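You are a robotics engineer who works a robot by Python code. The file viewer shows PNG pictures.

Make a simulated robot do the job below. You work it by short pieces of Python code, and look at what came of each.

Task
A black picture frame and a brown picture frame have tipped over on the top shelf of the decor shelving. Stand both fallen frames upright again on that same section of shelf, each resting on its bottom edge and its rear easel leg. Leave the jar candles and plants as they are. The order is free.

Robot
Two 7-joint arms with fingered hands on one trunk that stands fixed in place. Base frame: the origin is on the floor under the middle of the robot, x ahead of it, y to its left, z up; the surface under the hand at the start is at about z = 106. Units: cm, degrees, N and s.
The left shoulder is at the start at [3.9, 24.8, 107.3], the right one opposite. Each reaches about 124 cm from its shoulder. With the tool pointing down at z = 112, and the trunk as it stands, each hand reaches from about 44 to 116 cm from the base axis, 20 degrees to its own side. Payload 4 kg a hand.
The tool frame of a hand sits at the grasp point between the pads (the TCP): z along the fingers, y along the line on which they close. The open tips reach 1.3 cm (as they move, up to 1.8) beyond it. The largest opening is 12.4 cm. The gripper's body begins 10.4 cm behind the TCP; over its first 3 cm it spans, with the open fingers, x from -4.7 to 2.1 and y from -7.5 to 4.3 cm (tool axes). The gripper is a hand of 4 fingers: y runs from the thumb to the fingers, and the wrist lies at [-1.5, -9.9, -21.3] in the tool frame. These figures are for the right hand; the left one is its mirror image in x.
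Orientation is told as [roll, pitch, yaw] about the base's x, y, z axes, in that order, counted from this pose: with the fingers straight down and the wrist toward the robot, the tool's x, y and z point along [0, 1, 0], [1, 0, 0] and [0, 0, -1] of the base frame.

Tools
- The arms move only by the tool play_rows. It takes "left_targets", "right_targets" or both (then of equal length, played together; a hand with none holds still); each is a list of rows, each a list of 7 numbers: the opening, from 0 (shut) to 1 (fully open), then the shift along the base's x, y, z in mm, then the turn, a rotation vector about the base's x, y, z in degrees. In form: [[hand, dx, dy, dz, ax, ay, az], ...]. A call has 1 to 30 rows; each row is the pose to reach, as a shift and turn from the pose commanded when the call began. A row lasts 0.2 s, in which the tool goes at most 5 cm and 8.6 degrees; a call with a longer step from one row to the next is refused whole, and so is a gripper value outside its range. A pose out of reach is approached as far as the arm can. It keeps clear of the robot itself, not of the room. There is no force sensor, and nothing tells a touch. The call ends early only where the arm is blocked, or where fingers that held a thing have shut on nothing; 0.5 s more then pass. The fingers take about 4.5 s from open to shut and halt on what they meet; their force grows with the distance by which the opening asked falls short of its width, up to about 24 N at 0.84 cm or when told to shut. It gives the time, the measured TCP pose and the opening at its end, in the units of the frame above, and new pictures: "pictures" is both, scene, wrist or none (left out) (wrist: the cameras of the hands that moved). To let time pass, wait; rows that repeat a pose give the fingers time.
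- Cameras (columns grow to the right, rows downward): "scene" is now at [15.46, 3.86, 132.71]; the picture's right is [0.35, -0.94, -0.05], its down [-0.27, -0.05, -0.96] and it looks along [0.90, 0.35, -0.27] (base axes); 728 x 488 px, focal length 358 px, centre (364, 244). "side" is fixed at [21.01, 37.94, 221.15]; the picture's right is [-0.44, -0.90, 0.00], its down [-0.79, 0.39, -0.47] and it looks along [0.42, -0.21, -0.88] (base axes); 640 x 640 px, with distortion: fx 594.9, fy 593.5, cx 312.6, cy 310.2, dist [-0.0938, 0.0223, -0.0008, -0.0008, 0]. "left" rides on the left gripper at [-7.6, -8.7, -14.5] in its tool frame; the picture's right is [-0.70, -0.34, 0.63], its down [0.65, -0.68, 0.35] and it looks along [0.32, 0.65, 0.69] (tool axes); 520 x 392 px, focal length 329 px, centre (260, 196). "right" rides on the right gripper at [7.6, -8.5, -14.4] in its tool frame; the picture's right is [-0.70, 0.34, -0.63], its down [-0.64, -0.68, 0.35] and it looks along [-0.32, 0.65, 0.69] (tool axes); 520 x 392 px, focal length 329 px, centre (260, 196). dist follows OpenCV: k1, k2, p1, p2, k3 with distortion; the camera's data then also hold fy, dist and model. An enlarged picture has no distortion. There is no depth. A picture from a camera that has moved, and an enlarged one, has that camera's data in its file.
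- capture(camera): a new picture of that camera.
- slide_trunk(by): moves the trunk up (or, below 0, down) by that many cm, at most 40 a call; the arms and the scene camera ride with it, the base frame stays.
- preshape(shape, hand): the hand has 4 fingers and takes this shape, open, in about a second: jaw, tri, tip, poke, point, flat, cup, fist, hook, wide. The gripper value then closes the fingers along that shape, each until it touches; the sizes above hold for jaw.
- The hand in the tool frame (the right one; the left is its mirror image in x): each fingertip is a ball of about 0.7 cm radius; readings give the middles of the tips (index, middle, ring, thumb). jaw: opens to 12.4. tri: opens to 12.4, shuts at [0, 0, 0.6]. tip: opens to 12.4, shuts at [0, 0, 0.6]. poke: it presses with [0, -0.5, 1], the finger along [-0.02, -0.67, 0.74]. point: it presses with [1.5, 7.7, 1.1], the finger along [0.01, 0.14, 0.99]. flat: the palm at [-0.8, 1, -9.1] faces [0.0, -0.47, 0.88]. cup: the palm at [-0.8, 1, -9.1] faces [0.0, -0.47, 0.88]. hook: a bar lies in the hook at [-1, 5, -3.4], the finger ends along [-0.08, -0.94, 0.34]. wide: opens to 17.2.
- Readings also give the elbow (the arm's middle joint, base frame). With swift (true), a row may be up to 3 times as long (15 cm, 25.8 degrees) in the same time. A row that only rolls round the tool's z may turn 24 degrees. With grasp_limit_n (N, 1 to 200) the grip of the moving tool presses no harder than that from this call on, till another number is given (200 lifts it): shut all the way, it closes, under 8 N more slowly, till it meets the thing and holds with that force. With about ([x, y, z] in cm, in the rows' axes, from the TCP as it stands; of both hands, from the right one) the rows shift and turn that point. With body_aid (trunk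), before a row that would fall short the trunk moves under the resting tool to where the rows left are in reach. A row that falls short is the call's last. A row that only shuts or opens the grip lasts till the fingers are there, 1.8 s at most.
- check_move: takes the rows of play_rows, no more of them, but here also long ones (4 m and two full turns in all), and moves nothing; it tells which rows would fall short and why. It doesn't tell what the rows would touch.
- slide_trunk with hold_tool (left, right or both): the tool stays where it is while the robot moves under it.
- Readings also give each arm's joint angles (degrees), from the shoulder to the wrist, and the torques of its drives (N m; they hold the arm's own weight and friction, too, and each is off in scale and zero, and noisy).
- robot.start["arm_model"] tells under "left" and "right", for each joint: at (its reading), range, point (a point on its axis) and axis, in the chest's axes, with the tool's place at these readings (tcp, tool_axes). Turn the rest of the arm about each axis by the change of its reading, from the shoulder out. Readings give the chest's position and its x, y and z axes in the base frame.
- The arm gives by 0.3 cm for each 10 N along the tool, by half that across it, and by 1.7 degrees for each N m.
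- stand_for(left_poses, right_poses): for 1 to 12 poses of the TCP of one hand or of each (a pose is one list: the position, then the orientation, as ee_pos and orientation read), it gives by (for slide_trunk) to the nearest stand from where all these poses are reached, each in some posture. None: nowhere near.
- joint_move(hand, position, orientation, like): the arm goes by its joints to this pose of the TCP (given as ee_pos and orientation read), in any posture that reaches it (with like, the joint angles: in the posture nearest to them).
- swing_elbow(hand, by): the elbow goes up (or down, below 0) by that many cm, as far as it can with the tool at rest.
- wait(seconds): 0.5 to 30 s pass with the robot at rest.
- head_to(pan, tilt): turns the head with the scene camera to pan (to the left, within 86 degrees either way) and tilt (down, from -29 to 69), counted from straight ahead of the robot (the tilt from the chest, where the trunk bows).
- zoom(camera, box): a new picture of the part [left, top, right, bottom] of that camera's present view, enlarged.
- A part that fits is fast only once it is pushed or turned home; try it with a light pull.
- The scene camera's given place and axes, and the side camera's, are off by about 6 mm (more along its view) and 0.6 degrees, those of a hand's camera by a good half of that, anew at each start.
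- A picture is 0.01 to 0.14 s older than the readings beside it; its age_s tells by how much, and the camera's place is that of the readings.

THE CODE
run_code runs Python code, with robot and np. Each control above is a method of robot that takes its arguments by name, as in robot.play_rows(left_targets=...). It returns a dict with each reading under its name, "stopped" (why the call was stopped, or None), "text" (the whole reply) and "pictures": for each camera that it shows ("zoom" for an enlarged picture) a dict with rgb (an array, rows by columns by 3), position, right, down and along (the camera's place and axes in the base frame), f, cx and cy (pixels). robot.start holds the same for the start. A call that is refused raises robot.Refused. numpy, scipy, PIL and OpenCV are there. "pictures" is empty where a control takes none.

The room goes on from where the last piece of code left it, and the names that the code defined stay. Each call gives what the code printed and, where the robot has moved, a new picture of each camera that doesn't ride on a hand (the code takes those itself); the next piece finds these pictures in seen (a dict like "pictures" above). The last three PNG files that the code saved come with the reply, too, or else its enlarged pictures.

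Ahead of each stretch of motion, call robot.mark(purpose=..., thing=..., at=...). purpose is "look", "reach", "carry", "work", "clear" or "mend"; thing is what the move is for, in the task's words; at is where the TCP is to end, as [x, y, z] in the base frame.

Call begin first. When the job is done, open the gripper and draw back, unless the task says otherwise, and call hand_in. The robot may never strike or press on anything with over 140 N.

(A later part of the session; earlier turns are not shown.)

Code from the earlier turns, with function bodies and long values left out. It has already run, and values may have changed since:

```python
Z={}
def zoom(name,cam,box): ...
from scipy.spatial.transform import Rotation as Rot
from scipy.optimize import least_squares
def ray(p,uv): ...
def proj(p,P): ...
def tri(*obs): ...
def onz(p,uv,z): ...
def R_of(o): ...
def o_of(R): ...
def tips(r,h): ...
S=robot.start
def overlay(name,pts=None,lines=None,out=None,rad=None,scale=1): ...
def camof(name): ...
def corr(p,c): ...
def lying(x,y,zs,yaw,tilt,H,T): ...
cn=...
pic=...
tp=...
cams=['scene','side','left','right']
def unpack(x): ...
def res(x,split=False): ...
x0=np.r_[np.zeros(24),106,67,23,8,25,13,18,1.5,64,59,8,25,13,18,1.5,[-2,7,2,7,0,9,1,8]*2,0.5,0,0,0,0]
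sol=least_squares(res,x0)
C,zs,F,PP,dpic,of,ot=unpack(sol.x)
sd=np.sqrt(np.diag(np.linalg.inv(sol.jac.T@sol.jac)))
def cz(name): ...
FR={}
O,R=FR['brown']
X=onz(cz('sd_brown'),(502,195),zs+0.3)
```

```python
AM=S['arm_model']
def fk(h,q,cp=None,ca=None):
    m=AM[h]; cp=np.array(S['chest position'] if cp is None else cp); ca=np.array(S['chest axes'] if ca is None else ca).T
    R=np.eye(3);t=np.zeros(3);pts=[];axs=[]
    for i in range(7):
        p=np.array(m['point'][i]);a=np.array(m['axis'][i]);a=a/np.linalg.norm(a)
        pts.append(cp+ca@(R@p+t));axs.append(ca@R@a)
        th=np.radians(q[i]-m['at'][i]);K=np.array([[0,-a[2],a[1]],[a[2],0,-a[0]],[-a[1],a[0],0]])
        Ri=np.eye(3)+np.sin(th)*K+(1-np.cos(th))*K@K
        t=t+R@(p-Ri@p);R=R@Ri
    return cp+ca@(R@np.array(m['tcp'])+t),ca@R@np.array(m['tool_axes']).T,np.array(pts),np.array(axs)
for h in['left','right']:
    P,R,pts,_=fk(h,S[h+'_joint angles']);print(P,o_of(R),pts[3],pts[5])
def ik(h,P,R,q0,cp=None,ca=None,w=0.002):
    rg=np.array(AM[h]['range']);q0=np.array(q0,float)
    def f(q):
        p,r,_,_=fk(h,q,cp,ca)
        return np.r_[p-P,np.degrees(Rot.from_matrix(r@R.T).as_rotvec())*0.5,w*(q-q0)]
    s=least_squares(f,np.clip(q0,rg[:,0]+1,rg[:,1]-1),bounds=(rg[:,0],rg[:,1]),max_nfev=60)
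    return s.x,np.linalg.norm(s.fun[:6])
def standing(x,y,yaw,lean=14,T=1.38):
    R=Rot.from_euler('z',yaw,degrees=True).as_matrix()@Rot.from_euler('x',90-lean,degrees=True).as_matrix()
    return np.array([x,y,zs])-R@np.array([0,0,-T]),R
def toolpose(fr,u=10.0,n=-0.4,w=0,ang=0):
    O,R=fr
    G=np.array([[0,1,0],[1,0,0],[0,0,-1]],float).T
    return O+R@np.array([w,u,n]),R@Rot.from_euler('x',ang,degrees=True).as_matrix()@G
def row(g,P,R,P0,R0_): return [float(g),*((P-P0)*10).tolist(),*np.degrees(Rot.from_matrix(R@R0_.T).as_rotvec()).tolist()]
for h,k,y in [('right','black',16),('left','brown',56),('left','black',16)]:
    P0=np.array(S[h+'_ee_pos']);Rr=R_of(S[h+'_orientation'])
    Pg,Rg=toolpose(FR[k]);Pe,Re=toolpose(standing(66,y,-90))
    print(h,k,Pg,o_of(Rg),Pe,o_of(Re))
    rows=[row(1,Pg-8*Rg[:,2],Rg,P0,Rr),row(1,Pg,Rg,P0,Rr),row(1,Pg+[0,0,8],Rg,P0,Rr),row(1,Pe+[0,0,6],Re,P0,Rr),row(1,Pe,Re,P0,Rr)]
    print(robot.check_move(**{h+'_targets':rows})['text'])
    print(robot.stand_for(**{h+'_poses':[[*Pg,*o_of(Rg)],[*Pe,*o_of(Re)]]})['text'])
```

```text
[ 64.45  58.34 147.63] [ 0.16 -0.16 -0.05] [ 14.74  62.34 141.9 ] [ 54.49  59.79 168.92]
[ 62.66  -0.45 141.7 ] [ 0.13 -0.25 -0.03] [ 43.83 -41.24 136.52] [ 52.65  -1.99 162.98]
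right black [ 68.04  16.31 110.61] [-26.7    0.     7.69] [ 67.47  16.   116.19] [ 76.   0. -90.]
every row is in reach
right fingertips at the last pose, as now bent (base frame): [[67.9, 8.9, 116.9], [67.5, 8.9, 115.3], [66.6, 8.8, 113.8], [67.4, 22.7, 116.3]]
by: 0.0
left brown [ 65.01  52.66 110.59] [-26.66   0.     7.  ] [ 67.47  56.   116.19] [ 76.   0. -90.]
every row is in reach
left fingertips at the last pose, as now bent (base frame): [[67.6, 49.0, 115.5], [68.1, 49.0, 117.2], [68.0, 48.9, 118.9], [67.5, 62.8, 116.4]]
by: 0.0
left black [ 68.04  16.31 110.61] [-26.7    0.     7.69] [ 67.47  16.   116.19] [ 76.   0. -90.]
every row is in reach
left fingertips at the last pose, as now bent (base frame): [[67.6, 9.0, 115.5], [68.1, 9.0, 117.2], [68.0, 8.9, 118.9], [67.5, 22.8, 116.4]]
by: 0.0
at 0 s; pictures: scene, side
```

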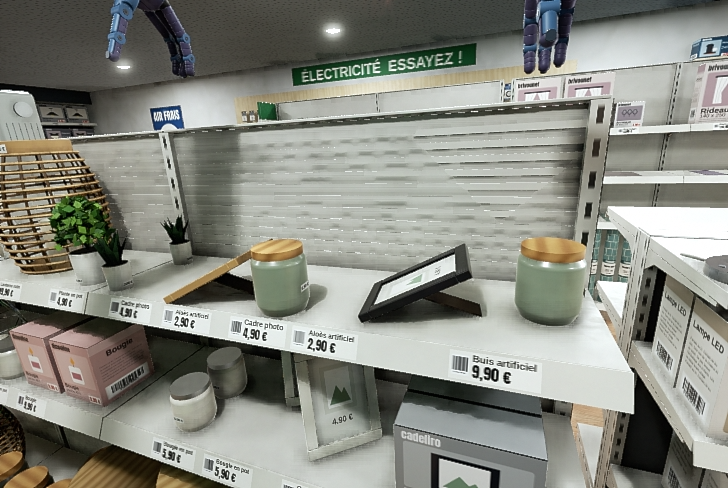

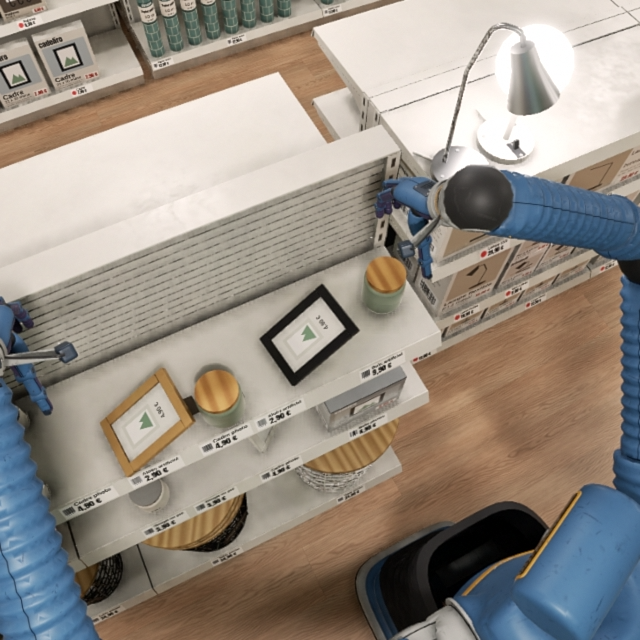

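```python
Wf,Hf,Tf=13.0,18.0,1.4
def frame_pts():
    p=[]
    for w in np.linspace(-6.5,6.5,14):
        for u in np.linspace(0,18,19):
            for n in (0,-Tf): p.append([w,u,n])
    for s in np.linspace(0,1,14):
        for w in(-2,0,2): p.append([w,11.5+(1.9-11.5)*s,-Tf+(-9.2+Tf)*s])
    return np.array(p)
FP=frame_pts()
def frame_lines(fr):
    O,R=fr;L=[]
    for n in(0,-Tf): L.append([O+R@np.array(v) for v in [(-6.5,0,n),(6.5,0,n),(6.5,18,n),(-6.5,18,n),(-6.5,0,n)]])
    L.append([O+R@np.array(v) for v in [(-2,11.5,-Tf),(-2,1.9,-9.15),(2,1.9,-9.15),(2,11.5,-Tf)]])
    return L
obs={'jar1':(62.74,36.83,4.4,117.2),'jar2':(71,-4,4.4,117.2),'aloe1':(61.9,75.7,5.5,120),'aloe2':(78.1,75.8,5.5,119),'buis':(62.9,86.6,9,127)}
def clear(pts,rad=0):
    o={}
    for k,(x,y,r,zt) in obs.items():
        dr=np.hypot(pts[:,0]-x,pts[:,1]-y)-r;dz=pts[:,2]-zt
        o[k]=np.min(np.where((dr>0)&(dz>0),np.hypot(dr,dz),np.maximum(dr,dz))-rad)
    dx=58-pts[:,0];dz=pts[:,2]-zs
    o['shelf']=np.min(np.where((dx>0)&(dz>0),np.hypot(dx,dz),np.maximum(dx,dz))-rad)
    o['wall']=np.min(np.maximum(82.8-pts[:,0],pts[:,2]-138)-rad)
    return o
def hand_pts(h,P,R):
    s=1 if h=='right' else -1
    a=np.array([[0.8,9.3,-1.2,.8],[-2.5,9.3,-1.6,.8],[0,-9.3,-1.2,.8],[0.8,9,-5,1.5],[-3,9,-5,1.5],[-1,2,-11,4],[0,-5,-9,2.5],[-1,-4,-15,4.5],[7.6,-8.6,-14.5,2.2],[-1.5,-9.9,-21.3,5.5]])
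    a[:,0]*=s
    return P+a[:,:3]@R.T,a[:,3]
ss=lambda t:(lambda t:t*t*(3-2*t))(np.clip(t,0,1))
def bez(pts,t):
    pts=[np.array(p,float) for p in pts]
    while len(pts)>1: pts=[a+(b-a)*t for a,b in zip(pts,pts[1:])]
    return pts[0]
def trap(t,a=0.25):
    t=np.clip(t,0,1);v=1/(1-a)
    return v*t*t/(2*a) if t<a else (1-v*(1-t)**2/(2*a) if t>1-a else v*(t-a/2))
def carry(P1,R1,P2,R2,c1,c2,n=24):
    o1,o2=o_of(R1),o_of(R2)
    return [(bez([P1,P1+c1,P2+c2,P2],trap(i/n)),R_of(o1+(o2-o1)*trap(i/n))) for i in range(1,n+1)]
def report(h,path,q,G=None,step=2,cp=None,ca=None):
    for i,(P,R) in enumerate(path):
        q,e=ik(h,P,R,q,cp,ca,w=0.01)
        if i%step and i<len(path)-1: continue
        pts=fk(h,q,cp,ca)[2]
        ch=clear(*hand_pts(h,P,R)); kh=min(ch,key=ch.get)
        arm=np.array([pts[3]+(pts[5]-pts[3])*s for s in np.linspace(0,1,8)]); ca_=clear(arm,6);ka=min(ca_,key=ca_.get)
        s=f'{i} {P.round(1)} q{q.round(0)} e{e:.1f} elb{pts[3].round(0)} hand:{kh} {ch[kh]:.1f} arm:{ka} {ca_[ka]:.0f}'
        if G is not None:
            cf=clear(P+(G[0]+FP@G[1].T)@R.T); s+=' | '+' '.join(f'{k}{v:5.1f}' for k,v in cf.items() if v<8)
        print(s)
    return q
plans={}
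for h,k,y in [('left','brown',57),('right','black',16)]:
    P0=np.array(S[h+'_ee_pos']);Rr=R_of(S[h+'_orientation'])
    Pg,Rg=toolpose(FR[k],9.5,-0.5);Pe,Re=toolpose(standing(66,y,-90),9.5,-0.5)
    G=(Rg.T@(FR[k][0]-Pg),Rg.T@FR[k][1])
    Pp=Pg-5*Rg[:,2]
    app=carry(P0,Rr,Pp,Rg,(Pp-P0)*0.3,-8*Rg[:,2],12)
    print(h,k);q=report(h,app+[(Pg,Rg)],S[h+'_joint angles'],step=3)
    Pl=Pg+np.array([-0.2,2.2,3.5])
    path=[(Pg+(Pl-Pg)*t,Rg) for t in(0,.25,.5,1)]+carry(Pl,Rg,Pe+[0,0,2],Re,np.array([-1,2.5,5]),np.array([-1.5,0,3]))+[(Pe,Re)]
    q=report(h,path,q,G)
    q=report(h,[(Pe-Re[:,2]*d,Re) for d in(4,8,12,16)],q,step=1)
```

```text
left brown
0 [ 65.1  58.6 146.4] q[ -5. 131.  41.  69. 120. -84.   7.] e0.0 elb[ 15.  63. 141.] hand:wall 8.8 arm:wall 24
3 [ 64.9  57.9 138. ] q[ -4. 123.  38.  80. 118. -79.  16.] e0.0 elb[ 13.  67. 136.] hand:wall 7.4 arm:wall 22
6 [ 64.7  57.  126.3] q[ -2. 112.  35.  92. 115. -71.  25.] e0.0 elb[ 11.  72. 128.] hand:wall 7.7 arm:buis 18
9 [ 64.7  55.1 116.9] q[ -2. 103.  32. 101. 111. -64.  33.] e0.0 elb[  9.  75. 120.] hand:wall 7.8 arm:buis 11
12 [ 65.1  52.2 110.7] q[ -4. 100.  30. 106. 106. -59.  37.] e0.0 elb[  9.  76. 117.] hand:shelf 4.0 arm:aloe1 8
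0 [ 65.1  52.2 110.7] q[ -4. 100.  30. 106. 106. -59.  37.] e0.0 elb[  9.  76. 117.] hand:shelf 4.0 arm:aloe1 8 | jar1  0.4 shelf -0.1
2 [ 65.   53.3 112.5] q[ -4. 100.  30. 105. 108. -60.  36.] e0.0 elb[  9.  76. 118.] hand:shelf 5.7 arm:aloe1 9 | jar1  1.4 shelf  1.6
4 [ 64.9  54.4 114.3] q[ -3. 101.  31. 103. 109. -62.  34.] e0.0 elb[  9.  75. 118.] hand:aloe1 7.0 arm:aloe1 9 | jar1  2.5 shelf  3.5
6 [ 64.8  54.7 114.8] q[ -4. 103.  31. 101. 111. -63.  29.] e0.0 elb[ 10.  75. 120.] hand:wall 7.6 arm:aloe1 10 | jar1  3.0 aloe1  7.6 shelf  3.4
8 [ 64.6  55.2 115.8] q[ -5. 106.  33. 100. 112. -66.  19.] e0.0 elb[ 11.  74. 122.] hand:wall 7.4 arm:aloe1 12 | jar1  4.5 aloe1  6.4 shelf  3.1
10 [ 64.6  55.7 117. ] q[ -6. 109.  34.  99. 111. -68.   7.] e0.0 elb[ 11.  74. 125.] hand:wall 7.1 arm:aloe1 14 | jar1  4.8 aloe1  4.7 shelf  2.6
12 [ 64.8  56.2 118. ] q[ -6. 109.  35. 101. 109. -68.  -6.] e0.0 elb[ 11.  73. 125.] hand:wall 7.4 arm:aloe1 16 | jar1  4.5 aloe1  3.6 shelf  2.1
14 [ 65.   56.5 118.7] q[ -5. 108.  36. 103. 105. -66. -18.] e0.0 elb[ 11.  74. 124.] hand:wall 8.3 arm:aloe1 17 | jar1  4.3 aloe1  3.6 shelf  1.8 wall  7.6
16 [ 65.4  56.7 119.1] q[ -4. 105.  37. 107. 101. -63. -30.] e0.0 elb[ 10.  75. 122.] hand:aloe1 6.7 arm:aloe1 17 | jar1  5.0 aloe1  5.3 shelf  1.5 wall  7.2
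18 [ 65.9  56.9 119.2] q[ -3. 100.  38. 110.  98. -59. -44.] e0.0 elb[  9.  76. 117.] hand:aloe1 5.2 arm:aloe1 17 | jar1  6.2 aloe1  6.5 shelf  1.4 wall  7.6
20 [ 66.4  57.  119. ] q[ -2.  93.  39. 112.  99. -54. -60.] e0.0 elb[  8.  77. 112.] hand:aloe1 4.1 arm:aloe1 14 | jar1  7.4 aloe1  7.1 shelf  1.5
22 [ 66.9  57.  118.5] q[ -2.  87.  39. 113. 105. -48. -80.] e0.0 elb[  7.  77. 107.] hand:aloe1 3.7 arm:aloe1 11 | aloe1  7.3 shelf  1.7
24 [ 67.3  57.  118. ] q[ -0.  83.  37. 112. 114. -45. -96.] e0.0 elb[  6.  77. 103.] hand:aloe1 3.8 arm:aloe1 8 | aloe1  7.0 shelf  1.8
26 [ 67.4  57.  117.7] q[   1.   81.   35.  111.  119.  -44. -105.] e0.0 elb[  6.  77. 101.] hand:aloe1 4.0 arm:aloe1 7 | aloe1  7.0 shelf  1.9
28 [ 67.4  57.  115.7] q[   0.   79.   35.  112.  118.  -44. -107.] e0.0 elb[ 6. 76. 99.] hand:aloe1 4.1 arm:aloe1 6 | aloe1  7.0 shelf -0.0
0 [ 63.6  57.  116.6] q[  -1.   75.   42.  115.  115.  -50. -103.] e0.0 elb[ 5. 76. 96.] hand:aloe1 3.1 arm:aloe1 9
1 [ 59.7  57.  117.6] q[ -2.  71.  48. 118. 113. -55. -99.] e0.0 elb[ 4. 75. 93.] hand:aloe1 3.7 arm:aloe1 13
2 [ 55.8  57.  118.6] q[ -2.  68.  53. 121. 112. -60. -96.] e0.0 elb[ 3. 74. 90.] hand:aloe1 5.6 arm:aloe1 17
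3 [ 51.9  57.  119.5] q[ -2.  65.  59. 124. 113. -65. -94.] e0.0 elb[ 2. 73. 88.] hand:aloe1 8.3 arm:aloe1 21
right black
0 [ 63.5   0.2 140.7] q[ 132.   22.  -70.   87.  -94.  109. -116.] e0.0 elb[ 44. -41. 136.] hand:wall 8.8 arm:wall 23
3 [ 64.7   6.3 134.1] q[ 130.   16.  -75.   88.  -97.  108. -116.] e0.0 elb[ 47. -36. 135.] hand:wall 7.5 arm:wall 22
6 [ 66.5  15.  124.9] q[ 127.    7.  -81.   86. -102.  107. -116.] e0.0 elb[ 49. -27. 133.] hand:wall 5.7 arm:jar2 20
9 [ 67.7  18.5 116.9] q[ 125.    2.  -87.   86. -106.  106. -118.] e0.0 elb[ 50. -23. 131.] hand:wall 4.6 arm:jar2 15
12 [ 68.1  15.8 110.7] q[ 122.    4.  -91.   92. -109.  105. -115.] e0.0 elb[ 52. -25. 128.] hand:wall 4.2 arm:jar1 11
0 [ 68.1  15.8 110.7] q[ 122.    4.  -91.   92. -109.  105. -115.] e0.0 elb[ 52. -25. 128.] hand:wall 4.2 arm:jar1 11 | jar2  4.9 shelf -0.1 wall  7.1
2 [ 68.   16.9 112.5] q[ 123.    3.  -90.   90. -108.  105. -116.] e0.0 elb[ 51. -24. 129.] hand:wall 4.3 arm:jar1 12 | jar2  6.0 shelf  1.6 wall  7.2
4 [ 67.9  18.1 114.3] q[ 124.    2.  -89.   87. -107.  106. -117.] e0.0 elb[ 51. -23. 130.] hand:wall 4.4 arm:jar1 13 | jar1  7.0 jar2  7.2 shelf  3.5 wall  7.3
6 [ 67.8  18.3 114.9] q[ 124.    2.  -88.   87. -106.  106. -113.] e0.0 elb[ 51. -23. 130.] hand:wall 4.5 arm:jar2 14 | jar1  6.4 jar2  7.7 shelf  3.5 wall  8.0
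8 [ 67.6  18.6 115.8] q[ 123.    3.  -85.   86. -105.  107. -104.] e0.0 elb[ 51. -24. 129.] hand:wall 4.6 arm:jar2 14 | jar1  5.1 shelf  3.1
10 [ 67.3  18.8 117. ] q[ 122.    5.  -82.   88. -104.  107.  -90.] e0.0 elb[ 51. -26. 129.] hand:wall 5.0 arm:jar2 14 | jar1  3.8 jar2  7.5 shelf  2.6 wall  7.2
12 [ 67.   18.6 118. ] q[ 121.    7.  -80.   91. -105.  107.  -74.] e0.0 elb[ 52. -28. 128.] hand:wall 6.1 arm:jar2 14 | jar1  3.7 jar2  7.1 shelf  2.2 wall  6.3
14 [ 66.8  18.2 118.7] q[ 120.    9.  -79.   96. -108.  108.  -57.] e0.0 elb[ 52. -30. 127.] hand:wall 7.4 arm:jar2 15 | jar1  5.6 jar2  7.4 shelf  1.8 wall  5.9
16 [ 66.7  17.7 119.1] q[ 119.   10.  -78.  101. -113.  110.  -41.] e0.0 elb[ 52. -31. 127.] hand:jar2 7.2 arm:jar2 15 | jar1  7.9 shelf  1.5 wall  6.0
18 [ 66.7  17.1 119.2] q[ 119.   10.  -80.  105. -119.  114.  -25.] e0.0 elb[ 52. -30. 127.] hand:jar2 6.4 arm:jar2 15 | shelf  1.4 wall  6.8
20 [ 66.8  16.5 119. ] q[ 125.    9.  -88.  107. -120.  115.   -7.] e0.0 elb[ 50. -29. 131.] hand:jar2 6.2 arm:jar2 17 | shelf  1.5
22 [ 67.   16.2 118.5] q[ 133.    4.  -99.  107. -116.  115.   12.] e0.0 elb[ 47. -25. 137.] hand:jar2 6.3 arm:jar1 14 | shelf  1.7
24 [ 67.3  16.  118. ] q[ 138.   -1. -107.  105. -112.  115.   23.] e0.0 elb[ 44. -21. 140.] hand:jar2 6.5 arm:jar1 12 | shelf  1.8
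26 [ 67.4  16.  117.7] q[ 141.   -4. -111.  104. -109.  115.   29.] e0.0 elb[ 43. -18. 142.] hand:jar2 6.6 arm:jar1 10 | shelf  1.9
28 [ 67.4  16.  115.7] q[ 140.   -5. -112.  104. -109.  115.   31.] e0.0 elb[ 43. -17. 141.] hand:shelf 6.2 arm:jar1 9 | shelf -0.0
0 [ 63.6  16.  116.6] q[ 144.   -6. -112.  108. -104.  115.   34.] e0.0 elb[ 41. -16. 143.] hand:jar1 6.3 arm:jar1 13
1 [ 59.7  16.  117.6] q[ 148.   -6. -111.  111.  -99.  115.   37.] e0.0 elb[ 38. -16. 146.] hand:jar1 7.1 arm:jar1 16
2 [ 55.8  16.  118.6] q[ 152.   -7. -109.  113.  -94.  115.   39.] e0.0 elb[ 35. -15. 148.] hand:jar1 9.0 arm:jar1 20
3 [ 51.9  16.  119.5] q[ 155.   -8. -107.  116.  -89.  115.   41.] e0.0 elb[ 32. -14. 150.] hand:jar1 11.7 arm:jar1 24
at 0 s; pictures: none, as the robot has not moved
```

```python
cmd={h:(np.array(S[h+'_ee_pos']),R_of(S[h+'_orientation'])) for h in('left','right')}
last=S
def play(h,path,g,pictures='none',**kw):
    global last
    P0,Rr=cmd[h]; gs=g if hasattr(g,'__len__') else [g]*len(path)
    rows=[row(gi,P,R,P0,Rr) for gi,(P,R) in zip(gs,path)]
    r=robot.play_rows(**{h+'_targets':rows},pictures=pictures,**kw); last=r
    cmd[h]=path[-1]
    Pm,Rm=np.array(r[h+'_ee_pos']),R_of(r[h+'_orientation'])
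    print('stopped',r['stopped'],'t',r['time_s'],'pos',Pm,'err',Pm-path[-1][0],np.degrees(Rot.from_matrix(Rm@path[-1][1].T).as_rotvec()),'gap',r[h+'_finger_gap'])
    print(' tips',r[h+'_fingertips'],'q',r[h+'_joint angles'],'elb',r[h+'_elbow'],'tq',r[h+'_joint torques'],'chest',r['chest position'])
    return r
def chk(h,path):
    P0,Rr=cmd[h]; t=robot.check_move(**{h+'_targets':[row(1,P,R,P0,Rr) for P,R in path]})['text']; print(t); return t.startswith('every row')
h='left';k='brown'
Pg,Rg=toolpose(FR[k],9.5,-0.5);Pp=Pg-3*Rg[:,2]
P0,Rr=cmd[h]
app=carry(P0,Rr,Pp,Rg,(Pp-P0)*0.3,-10*Rg[:,2],13)
robot.mark(purpose='reach',thing='brown picture frame',at=Pg.round(1).tolist())
r=robot.preshape(shape='wide',hand='left');print(r['left_fingertips'],r['left_finger_gap'])
r=play(h,app,1.0,'wrist')
Z['l1']=r['pictures']['left'];Z['l1c']=corr(Z['l1'],C['left'])
overlay('l1c',tips(r,h),frame_lines(FR[k]),rad=0.7,scale=2)
def zc(name,cam,box,pts=None,lines=None,scale=1):
    Z[name]=robot.zoom(camera=cam,box=box)['pictures']['zoom'];Z[name+'c']=corr(Z[name],C[cam]);overlay(name+'c',pts,lines,rad=0.7,scale=scale)
zc('sc1','scene',[135,190,325,317],tips(r,h),frame_lines(FR[k]))
```

```text
[[-0.79, 9.35, -1.2], [0.93, 8.96, -0.98], [2.64, 9.21, -1.57], [-0.01, -9.1, -1.37]] 16.93
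stopped None t 4.5 pos [ 64.92  53.5  113.68] err [ 0.01 -0.01  0.27] [0.23 0.23 0.1 ] gap 17.07
 tips [[-0.79, 9.35, -1.2], [0.88, 9.3, -1.17], [2.62, 9.37, -1.75], [-0.12, -9.08, -1.53]] q [-1.1, 101.4, 29.3, 104.5, 108.5, -61.6, 36.4] elb [9.29, 75.06, 118.54] tq [17.51, 39.6, 18.22, -2.89, 0.27, 0.86, -0.15] chest [0.4, 0.41, 107.61]
at 5 s; pictures: scene, side, l1c.png, sc1c.png
```

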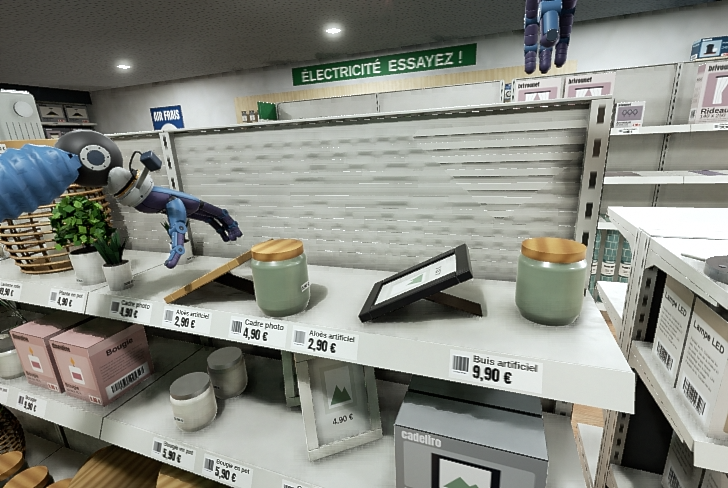

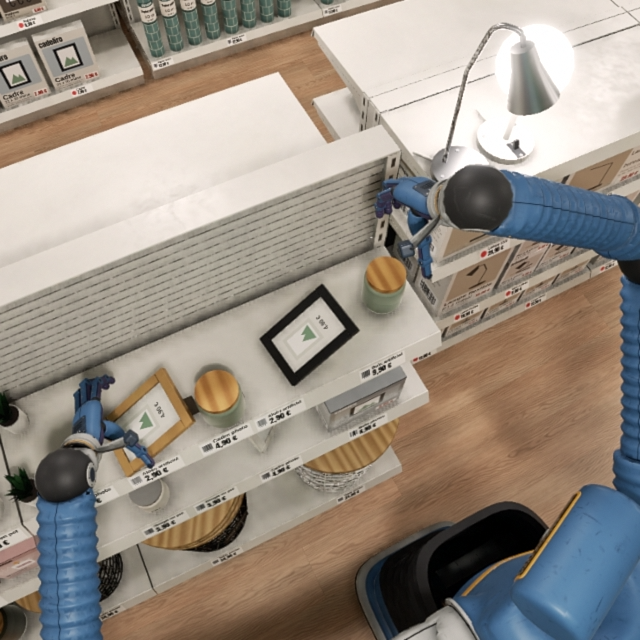

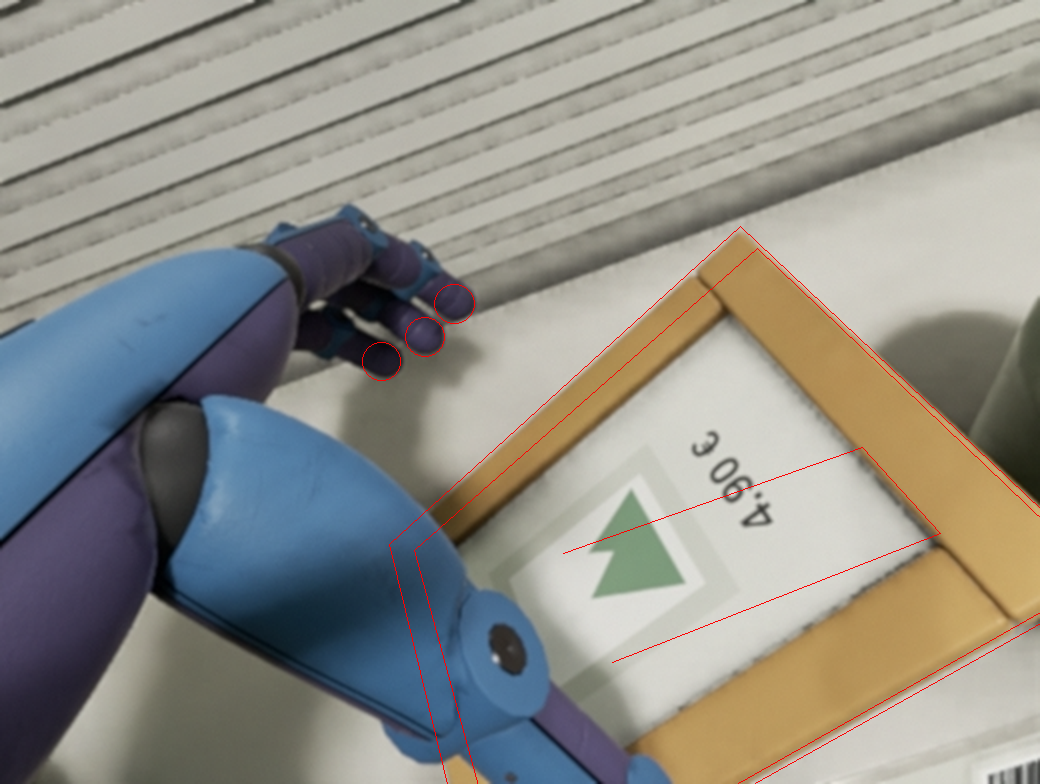

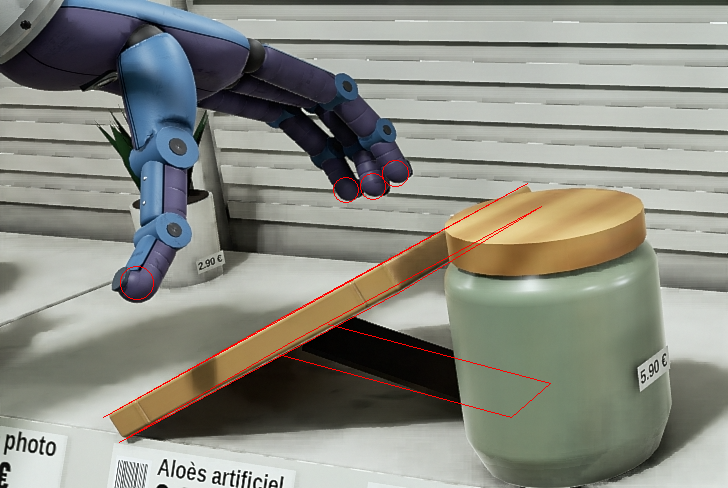

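```python
Pg2=toolpose(FR[k],9.5,-0.65,-0.05)[0]-np.array([0,0,0.22])
P0,_=cmd[h]
path=[(P0+(Pg2-P0)*t,Rg) for t in(0.25,0.65,0.92,1,1,1)]
r=play(h,path,[0.97,0.93,0.9,0.87,0.78,0.0],'wrist')
Z['l2']=r['pictures']['left'];Z['l2c']=corr(Z['l2'],C['left'])
overlay('l2c',tips(r,h),frame_lines(FR[k]),rad=0.7,scale=2)
zc('sc2','scene',[135,190,325,317],tips(r,h),None)
print((tips(r,h)-FR[k][0])@FR[k][1]); print(r['text'])
```

```text
stopped None t 7.5 pos [ 64.82  52.22 110.7 ] err [-0.21  0.12  0.33] [ 0.21  0.43 -0.  ] gap 12.94
 tips [[-0.87, 7.07, 0.39], [0.9, 7.24, 0.26], [2.47, 7.27, -0.15], [-0.03, -7.09, 0.08]] q [-1.9, 100.3, 27.9, 107.1, 106.3, -59.5, 38.1] elb [8.91, 75.71, 117.5] tq [14.27, 39.95, 16.85, -4.43, 0.06, 0.76, -0.22] chest [0.37, 0.39, 107.61]
[[ 6.82  8.73 -0.93]
 [ 6.99 10.5  -0.79]
 [ 7.02 12.07 -0.38]
 [-7.34  9.53 -0.53]]
time_s: 7.5
left_ee_pos: [64.82, 52.22, 110.7]
left_orientation: [-26.4, 0.4, 7.0]
left_finger_gap: 12.94
left_shape: wide
left_fingertips: [[-0.87, 7.07, 0.39], [0.9, 7.24, 0.26], [2.47, 7.27, -0.15], [-0.03, -7.09, 0.08]]
left_joint angles: [-1.9, 100.3, 27.9, 107.1, 106.3, -59.5, 38.1]
left_joint torques: [14.27, 39.95, 16.85, -4.43, 0.06, 0.76, -0.22]
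left_elbow: [8.91, 75.71, 117.5]
right_ee_pos: [63.39, -0.09, 141.14]
right_orientation: [-0.1, 0.0, 0.0]
right_finger_gap: 12.39
right_shape: jaw
right_fingertips: [[0.83, 6.95, 0.54], [-0.89, 6.92, 0.5], [-2.58, 7.0, 0.0], [0.0, -6.81, 0.07]]
right_joint angles: [132.7, 22.2, -69.5, 87.3, -93.4, 109.3, -115.8]
right_joint torques: [37.22, -2.11, 11.3, -5.54, 0.1, -0.36, -0.41]
right_elbow: [43.96, -41.16, 136.33]
left joints allow a turn about the tool's z of: [180.0, -170.0]
trunk travel left (down, up): [-23.5, 24.3]
chest position: [0.37, 0.39, 107.61]
chest axes: [[0.9894, -0.0004, -0.145], [0.0, 1.0, -0.0033], [0.145, 0.0032, 0.9894]]
head pan, tilt: [20.8, 7.8]
at 8 s; pictures: scene, side, l2c.png, sc2c.png
```

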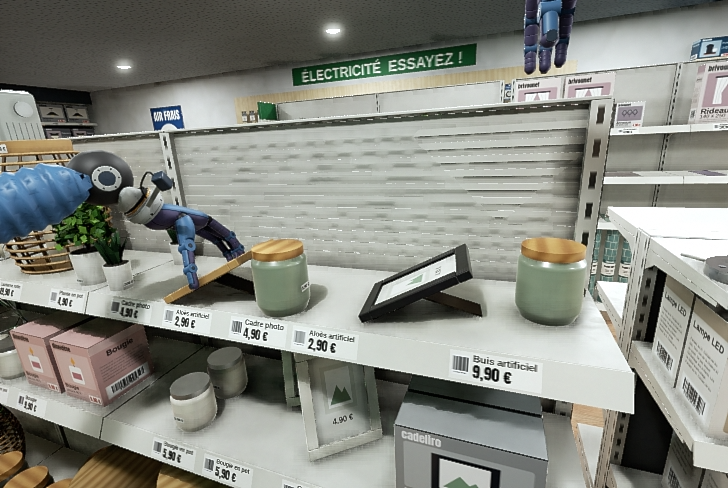

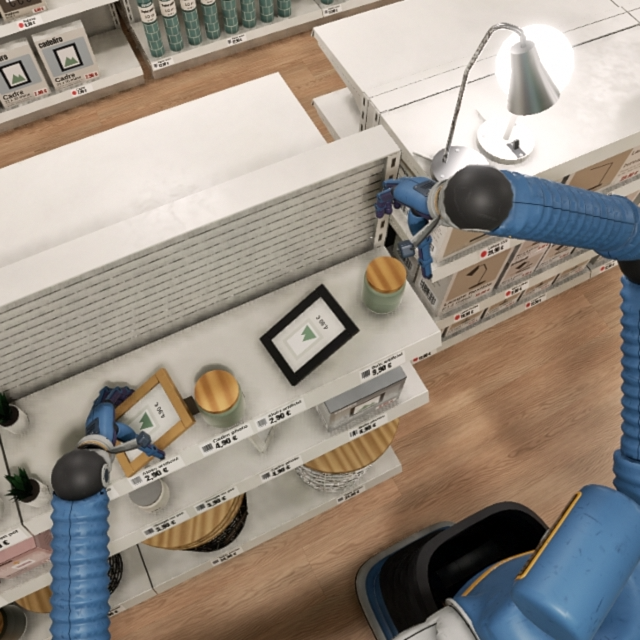

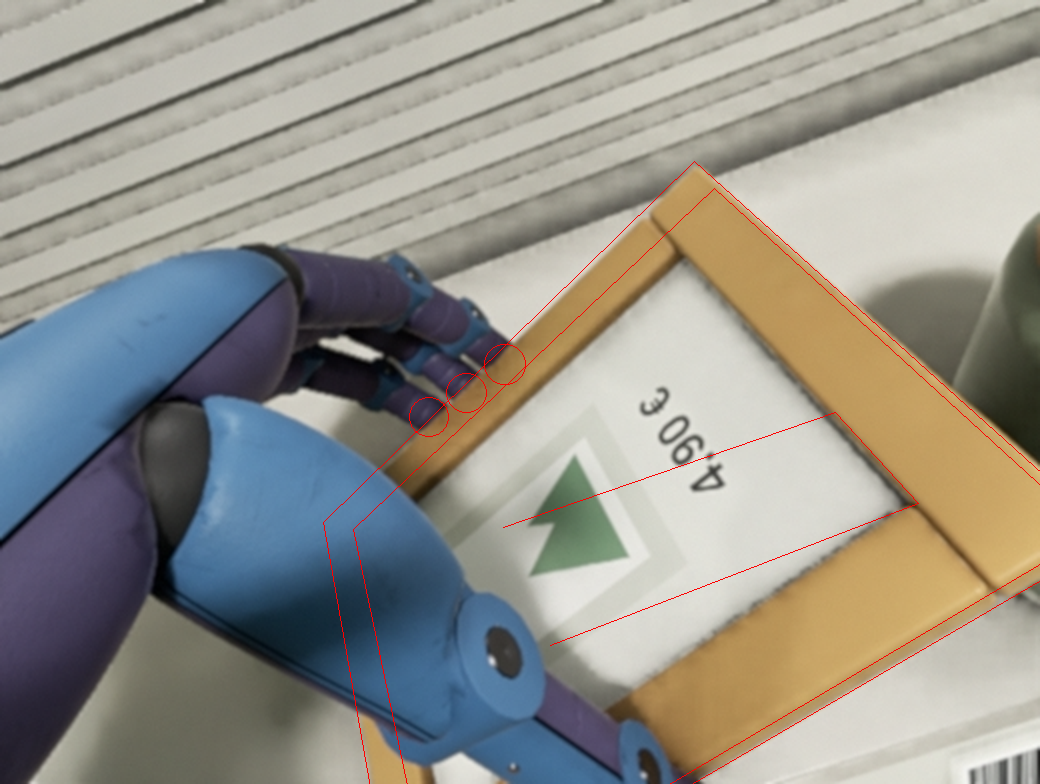

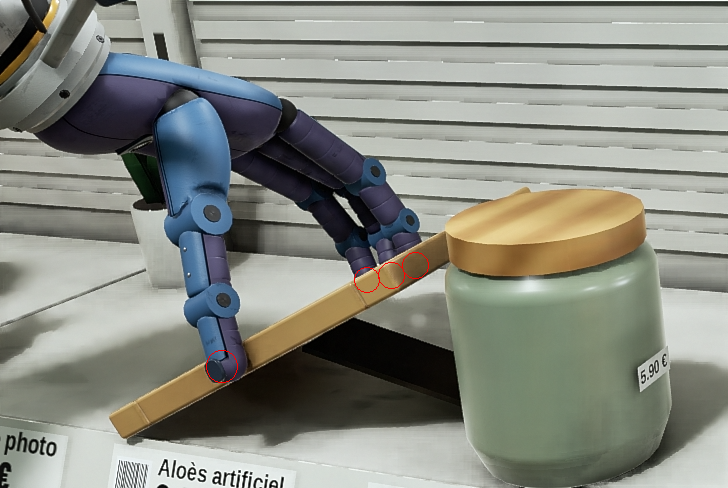

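```python
Pe,Re=toolpose(standing(66,56,-90),9.5,-0.5)
robot.mark(purpose='carry',thing='brown picture frame',at=Pe.round(1).tolist())
rg=r
P0,_=cmd[h]; Pl=P0+np.array([0,1.8,4.2])
r=play(h,[(P0+(Pl-P0)*t,Rg) for t in(0.1,0.35,0.7,1)],0.0,'wrist')
def pose(r,h): return np.array(r[h+'_ee_pos']),R_of(r[h+'_orientation'])
Pm,Rm=pose(rg,h); G=(Rm.T@(FR[k][0]-Pm),Rm.T@FR[k][1])
def held(r,h,G):
    P,R=pose(r,h);return P+R@G[0],R@G[1]
Z['l3']=r['pictures']['left'];Z['l3c']=corr(Z['l3'],C['left'])
overlay('l3c',tips(r,h),frame_lines(held(r,h,G)),rad=0.7,scale=2)
zc('sc3','scene',[135,190,325,317],tips(r,h),frame_lines(held(r,h,G)))
```

```text
stopped stopped in row 4 (left hand): the held thing left the tool; the commanded pose is now the measured one t 8.7 pos [ 64.85  53.83 114.67] err [-0.18 -0.07  0.1 ] [0.15 0.12 0.1 ] gap 8.75
 tips [[-0.71, 4.48, 0.62], [0.88, 5.26, 0.48], [2.49, 6.29, 0.06], [0.02, -3.54, 0.93]] q [-0.6, 102.1, 29.2, 103.6, 109.6, -62.0, 35.7] elb [9.06, 75.09, 119.12] tq [17.21, 40.04, 17.53, -3.61, 0.31, 0.89, -0.05] chest [0.4, 0.41, 107.62]
at 9 s; pictures: scene, side, l3c.png, sc3c.png
```

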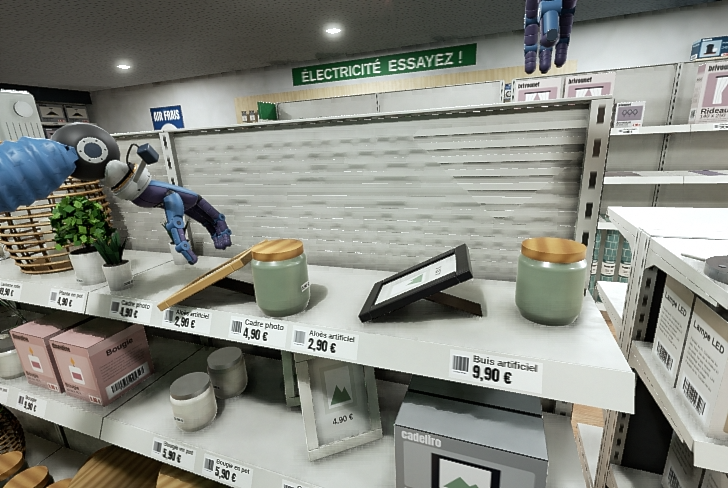

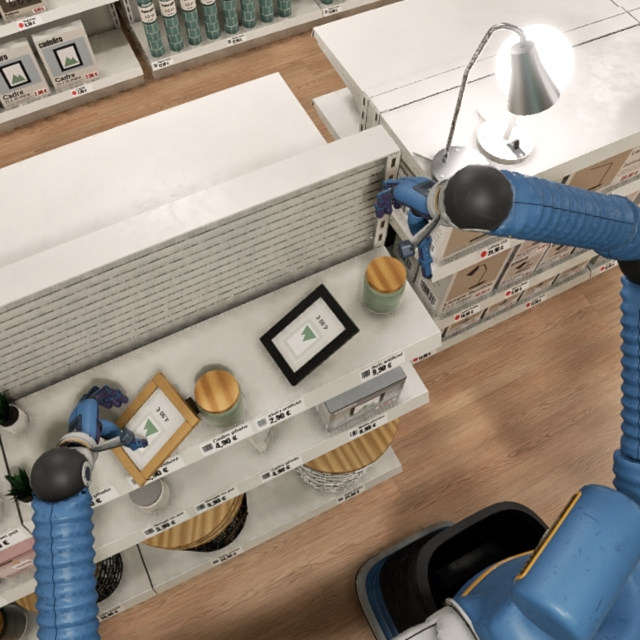

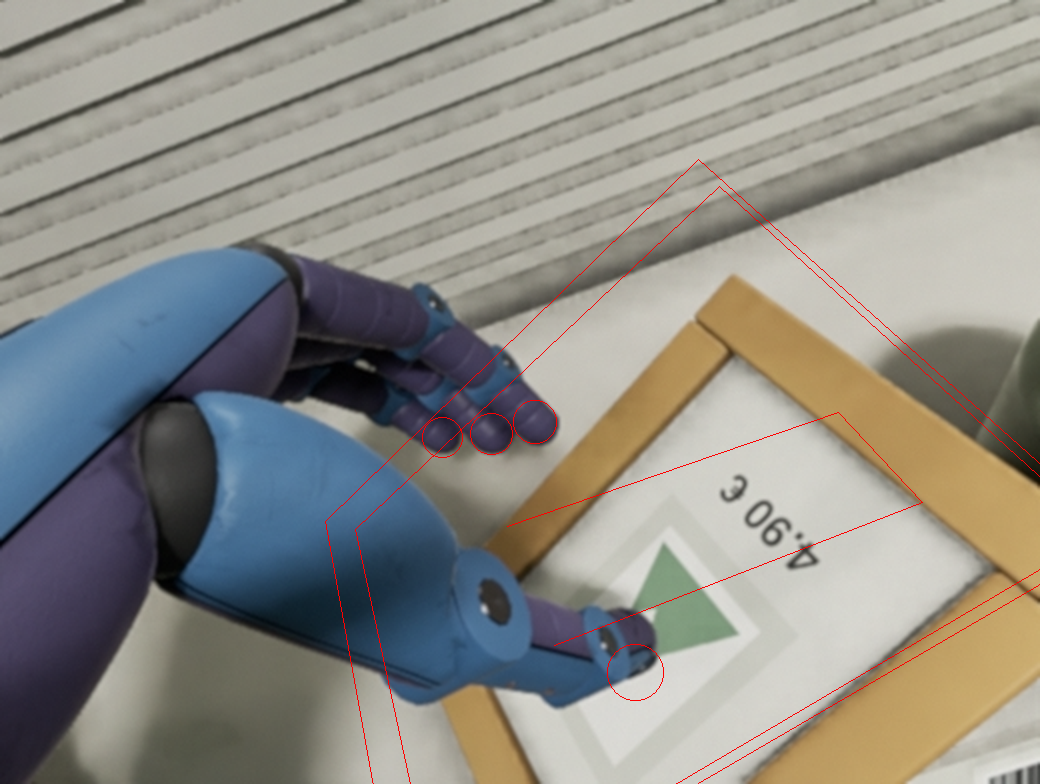

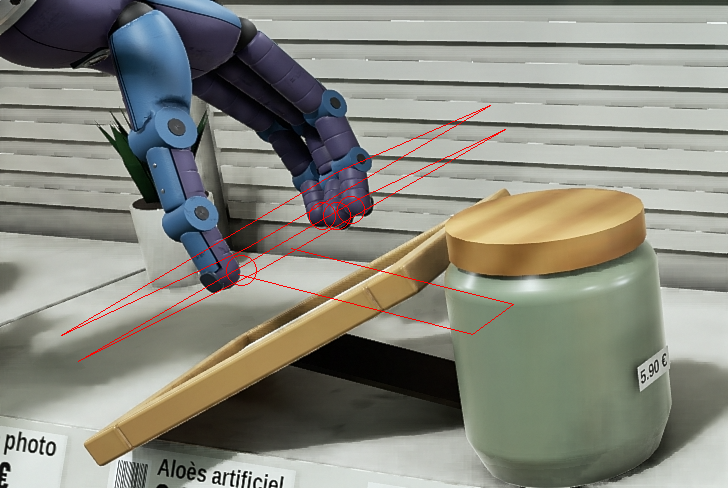

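```python
cmd[h]=pose(r,h); print(r['text'])
Pm,Rm=pose(S,'left')
for nm,ob in [('th IP',[('sc_lh',(168,212)),('sd_lh',(208,461)),('left0',(322.5,374.5))]),('th MCP',[('sc_lh',(200,66)),('sd_lh',(158,361)),('left0',(252.5,324))]),
   ('ix DIP',[('sc_lh',(571,328)),('l_tips',(332,86))]),('ix PIP',[('sc_lh',(542,215)),('l_tips',(197,6))])]:
    X,e=tri(*[(cz(a),b) for a,b in ob]);print(nm,Rm.T@(X-Pm),e)
zoom('sd_b4','side',[90,360,220,490])
zoom('sc_b4','scene',[145,205,325,325])
Z['l4']=robot.capture(camera='left')['pictures']['left'];overlay('l4',scale=2)
```

```text
time_s: 8.7
left_ee_pos: [64.85, 53.83, 114.67]
left_orientation: [-26.5, 0.1, 7.1]
left_finger_gap: 8.75
left_shape: wide
left_fingertips: [[-0.71, 4.48, 0.62], [0.88, 5.26, 0.48], [2.49, 6.29, 0.06], [0.02, -3.54, 0.93]]
left_joint angles: [-0.6, 102.1, 29.2, 103.6, 109.6, -62.0, 35.7]
left_joint torques: [17.21, 40.04, 17.53, -3.61, 0.31, 0.89, -0.05]
left_elbow: [9.06, 75.09, 119.12]
right_ee_pos: [63.41, -0.09, 141.15]
right_orientation: [-0.1, 0.1, 0.0]
right_finger_gap: 12.39
right_shape: jaw
right_fingertips: [[0.83, 6.95, 0.54], [-0.89, 6.92, 0.5], [-2.58, 7.0, 0.0], [0.0, -6.81, 0.07]]
right_joint angles: [132.7, 22.3, -69.5, 87.3, -93.3, 109.3, -115.8]
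right_joint torques: [36.58, -1.32, 12.1, -6.24, -0.02, -0.31, -0.37]
right_elbow: [43.96, -41.16, 136.33]
left joints allow a turn about the tool's z of: [150.0, -170.0]
trunk travel left (down, up): [-23.5, 24.2]
chest position: [0.4, 0.41, 107.62]
chest axes: [[0.9894, -0.0006, -0.1453], [0.0001, 1.0, -0.0034], [0.1453, 0.0034, 0.9894]]
head pan, tilt: [20.8, 7.8]
stopped in row 4 (left hand): the held thing left the tool; the commanded pose is now the measured one
th IP [-1.   -5.85 -2.38] [0.07 0.09 0.05]
th MCP [-1.47 -4.36 -6.15] [0.09 0.17 0.09]
ix DIP [-1.66  7.   -1.72] [0.01 0.01]
ix PIP [-1.87  6.31 -4.81] [0.03 0.03]
sd_b4 (640, 640, 3) {'position': array([ 21.01,  37.94, 221.15]), 'right': array([-0.44, -0.9 ,  0.  ]), 'down': array([-0.79,  0.39, -0.47]), 'along': array([ 0.42, -0.21, -0.88]), 'f': 2830.6, 'cx': 1081.6, 'cy': -237.5, 'age_s': 0.063}
sc_b4 (488, 728, 3) {'position': array([ 15.43,   3.95, 132.71]), 'right': array([ 0.35, -0.94, -0.05]), 'down': array([-0.27, -0.05, -0.96]), 'along': array([ 0.9 ,  0.35, -0.27]), 'f': 1445.8, 'cx': 885.7, 'cy': 159.1, 'age_s': 0.027}
at 12 s; pictures: sd_b4.png, sc_b4.png, l4.png
```

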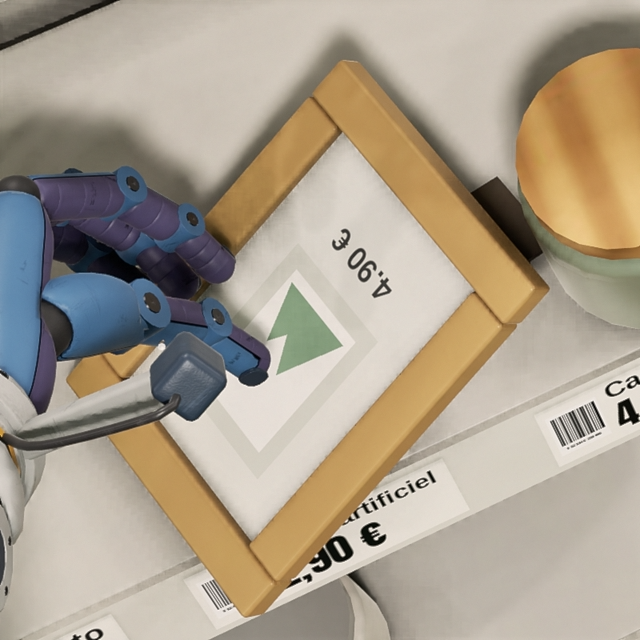

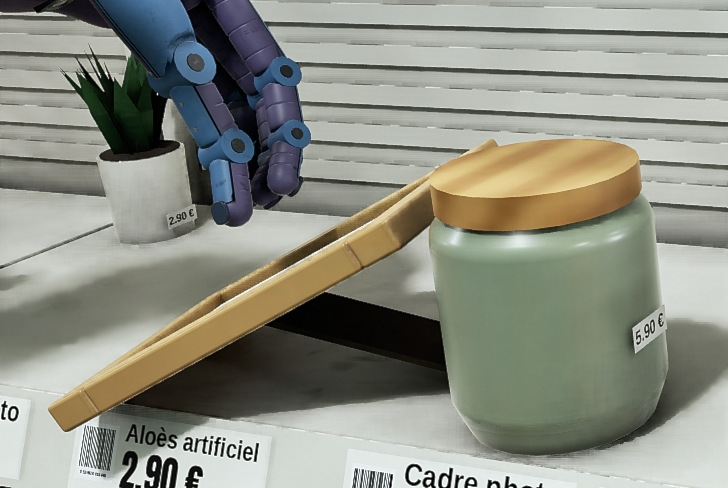

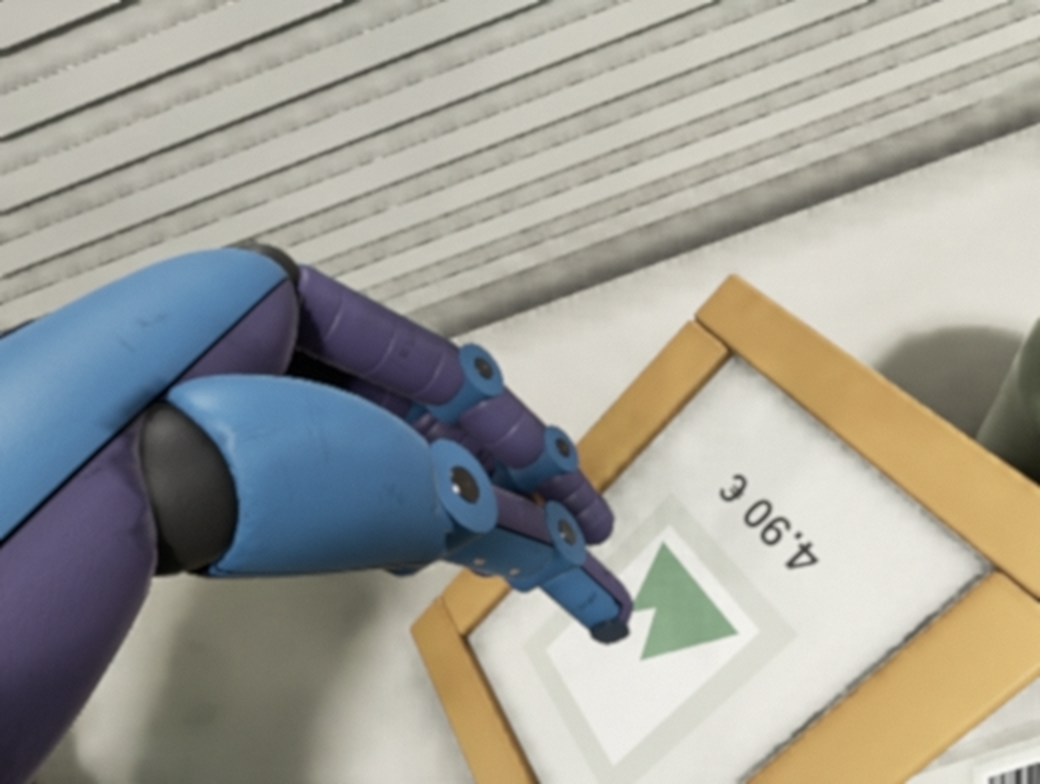

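```python
Pm,Rm=pose(rg,'left')
for nm,ob in [('th IP',[('sc2',(224,301)),('l2',(324.5,383.5))]),('th MCP',[('sc2',(212,213)),('l2',(251.5,325.5))]),
   ('ix DIP',[('sc2',(410,221)),('l2',(236,157))]),('ix PIP',[('sc2',(374,171)),('l2',(207,135))])]:
    X,e=tri(*[(cz(a),b) for a,b in ob]);print(nm,Rm.T@(X-Pm),e)
Pm,Rm=pose(r,'left')
print('closed')
for nm,ob in [('th tip',[('sc_b4',(233,208)),('l4',(304,306)),('sd_b4',(253,363))]),('th IP',[('sc_b4',(238,145)),('l4',(283,265.5)),('sd_b4',(218,316))]),('th MCP',[('sc_b4',(196,62)),('l4',(232,242)),('sd_b4',(152,303))]),
   ('ix tip',[('sc_b4',(284,180)),('l4',(296,260)),('sd_b4',(218,266))]),('ix DIP',[('sc_b4',(296,133)),('l4',(280.5,223.5)),('sd_b4',(192,219))]),('ix PIP',[('sc_b4',(286,71)),('l4',(242,184)),('sd_b4',(132,184))])]:
    X,e=tri(*[(cz(a),b) for a,b in ob]);print(nm,Rm.T@(X-Pm),e)
# wide-open shape from the hand camera (axle ends lie in known tool-x planes)
def intool(name,uv,x,P,R):
    o,d=ray(cz(name),uv);o=R.T@(o-P);d=R.T@d;return o+d*(x-o[0])/d[0]
P1=np.array([64.92,53.5,113.68]);R1=Rot.from_rotvec(np.radians([.23,.23,.1])).as_matrix()@Rg
print('wide')
for nm,uv,x in [('th IP',(176,230),-1.0),('th MCP',(178,147),-1.47),('ix DIP',(387,130),-1.66),('ix PIP',(347,86),-1.87)]: print(nm,intool('sc1',uv,x,P1,R1))
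print(intool('l1',(253,324),-1.47,P1,R1),intool('l1',(213,128),-1.66,P1,R1),intool('l1',(182,113),-1.87,P1,R1))
PIC=np.c_[(PP['black']+PP['brown'])/2,[-dpic]*4]
def corner(a,b_,c,b=0.1): return np.array([a*(Wf/2-b),b+b_*(Hf-2*b),-0.07-c*(Tf-0.14)])
def fitframe(ob,fr0):
    def f(x):
        O=fr0[0]+x[:3];R=Rot.from_rotvec(x[3:]).as_matrix()@fr0[1];o=[]
        for name,L,uv in ob:
            p=cz(name);P=O+R@L;o+=list((proj(p,P)[0]-np.array(uv))*((P-p['position'])@p['along'])/p['f'])
        return np.array(o)
    s=least_squares(f,np.zeros(6));O=fr0[0]+s.x[:3];R=Rot.from_rotvec(s.x[3:]).as_matrix()@fr0[1]
    print('fit',O,Rot.from_matrix(R).as_euler('xyz',degrees=True),'rms',np.sqrt(np.mean(s.fun**2)),np.abs(s.fun).max());return O,R
PIC[:,1]+=0.04
FR['brown2']=fitframe([('sd_b4',corner(1,0,0),(342,59)),('sd_b4',corner(-1,0,0),(536,289)),('sd_b4',corner(-1,0,1),(550,292)),('sd_b4',corner(-1,1,0),(245,617)),('sd_b4',corner(1,1,0),(66,380)),
 ('sd_b4',PIC[0],(342,345)),('sd_b4',PIC[1],(292,281)),('sd_b4',PIC[2],(277,374)),
 ('sc_b4',corner(-1,1,0),(47,406)),('sc_b4',corner(-1,1,1),(64,433)),('sc_b4',corner(-1,0,0),(385,220)),('sc_b4',corner(-1,0,1),(401,247)),('sc_b4',corner(1,0,0),(493,139)),
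 ('l4',PIC[0],(369.5,316)),('l4',PIC[1],(332.5,270.5)),('l4',PIC[2],(320,330)),('l4',corner(1,0,0),(367,137)),('l4',corner(1,1,0),(205,314))],FR['brown'])
# outside force during the grip, from the torque change
q=rg['left_joint angles'];P,R,pts,axs=fk('left',q)
J=np.array([np.r_[np.cross(a,(P-p)/100),a] for a,p in zip(axs,pts)])
dt=np.array(rg['left_joint torques'])-(np.array([17.51,39.6,18.22,-2.89,0.27,0.86,-0.15])+np.array(r['left_joint torques']))/2
wt=1/np.array([.7,.7,.7,.7,.08,.08,.08])
print('F ext',-np.linalg.lstsq(J[:,:3]*wt[:,None],dt*wt,rcond=None)[0])
```

```text
th IP [-1.18 -6.17 -2.4 ] [0.01 0.01]
th MCP [-1.62 -4.46 -6.13] [0. 0.]
ix DIP [-1.64  7.57 -1.8 ] [0.02 0.02]
ix PIP [-2.08  6.66 -5.  ] [0.07 0.07]
closed
th tip [-0.27 -2.47  0.62] [0.08 0.39 0.44]
th IP [-1.36 -1.25 -1.78] [0.04 0.35 0.35]
th MCP [-1.79 -1.26 -5.82] [0.06 0.19 0.19]
ix tip [-0.98  0.72  0.53] [0.08 0.36 0.39]
ix DIP [-1.86  2.14 -1.1 ] [0.15 0.36 0.42]
ix PIP [-2.1   3.53 -3.9 ] [0.16 0.32 0.33]
wide
th IP [-1.   -6.58 -2.85]
th MCP [-1.47 -4.35 -6.18]
ix DIP [-1.66  9.46 -3.45]
ix PIP [-1.87  8.12 -6.36]
[-1.47 -4.43 -5.93] [-1.66  9.38 -3.35] [-1.87  7.91 -6.38]
fit [ 65.7   43.81 115.46] [-26.48   0.68  16.03] rms 0.04438078636895235 0.13744021091943323
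F ext [-1.63  0.01  2.85]
at 12 s; pictures: none, as the robot has not moved
```

```python
rr=robot.capture(camera='left');print(rr['text'])
Z['l5']=rr['pictures']['left'];overlay('l5',scale=2)
zoom('sd_h5','side',[30,370,160,500])
zoom('sc_h5','scene',[50,120,275,270])
```

```text
taken
sd_h5 (640, 640, 3) {'position': array([ 21.01,  37.94, 221.15]), 'right': array([-0.44, -0.9 ,  0.  ]), 'down': array([-0.79,  0.39, -0.47]), 'along': array([ 0.42, -0.21, -0.88]), 'f': 2770.4, 'cx': 1355.3, 'cy': -277.5, 'age_s': 0.095}
sc_h5 (488, 728, 3) {'position': array([ 15.43,   3.95, 132.71]), 'right': array([ 0.35, -0.94, -0.05]), 'down': array([-0.27, -0.05, -0.96]), 'along': array([ 0.9 ,  0.35, -0.27]), 'f': 1156.7, 'cx': 1016.0, 'cy': 402.5, 'age_s': 0.017}
at 12 s; pictures: l5.png, sd_h5.png, sc_h5.png
```

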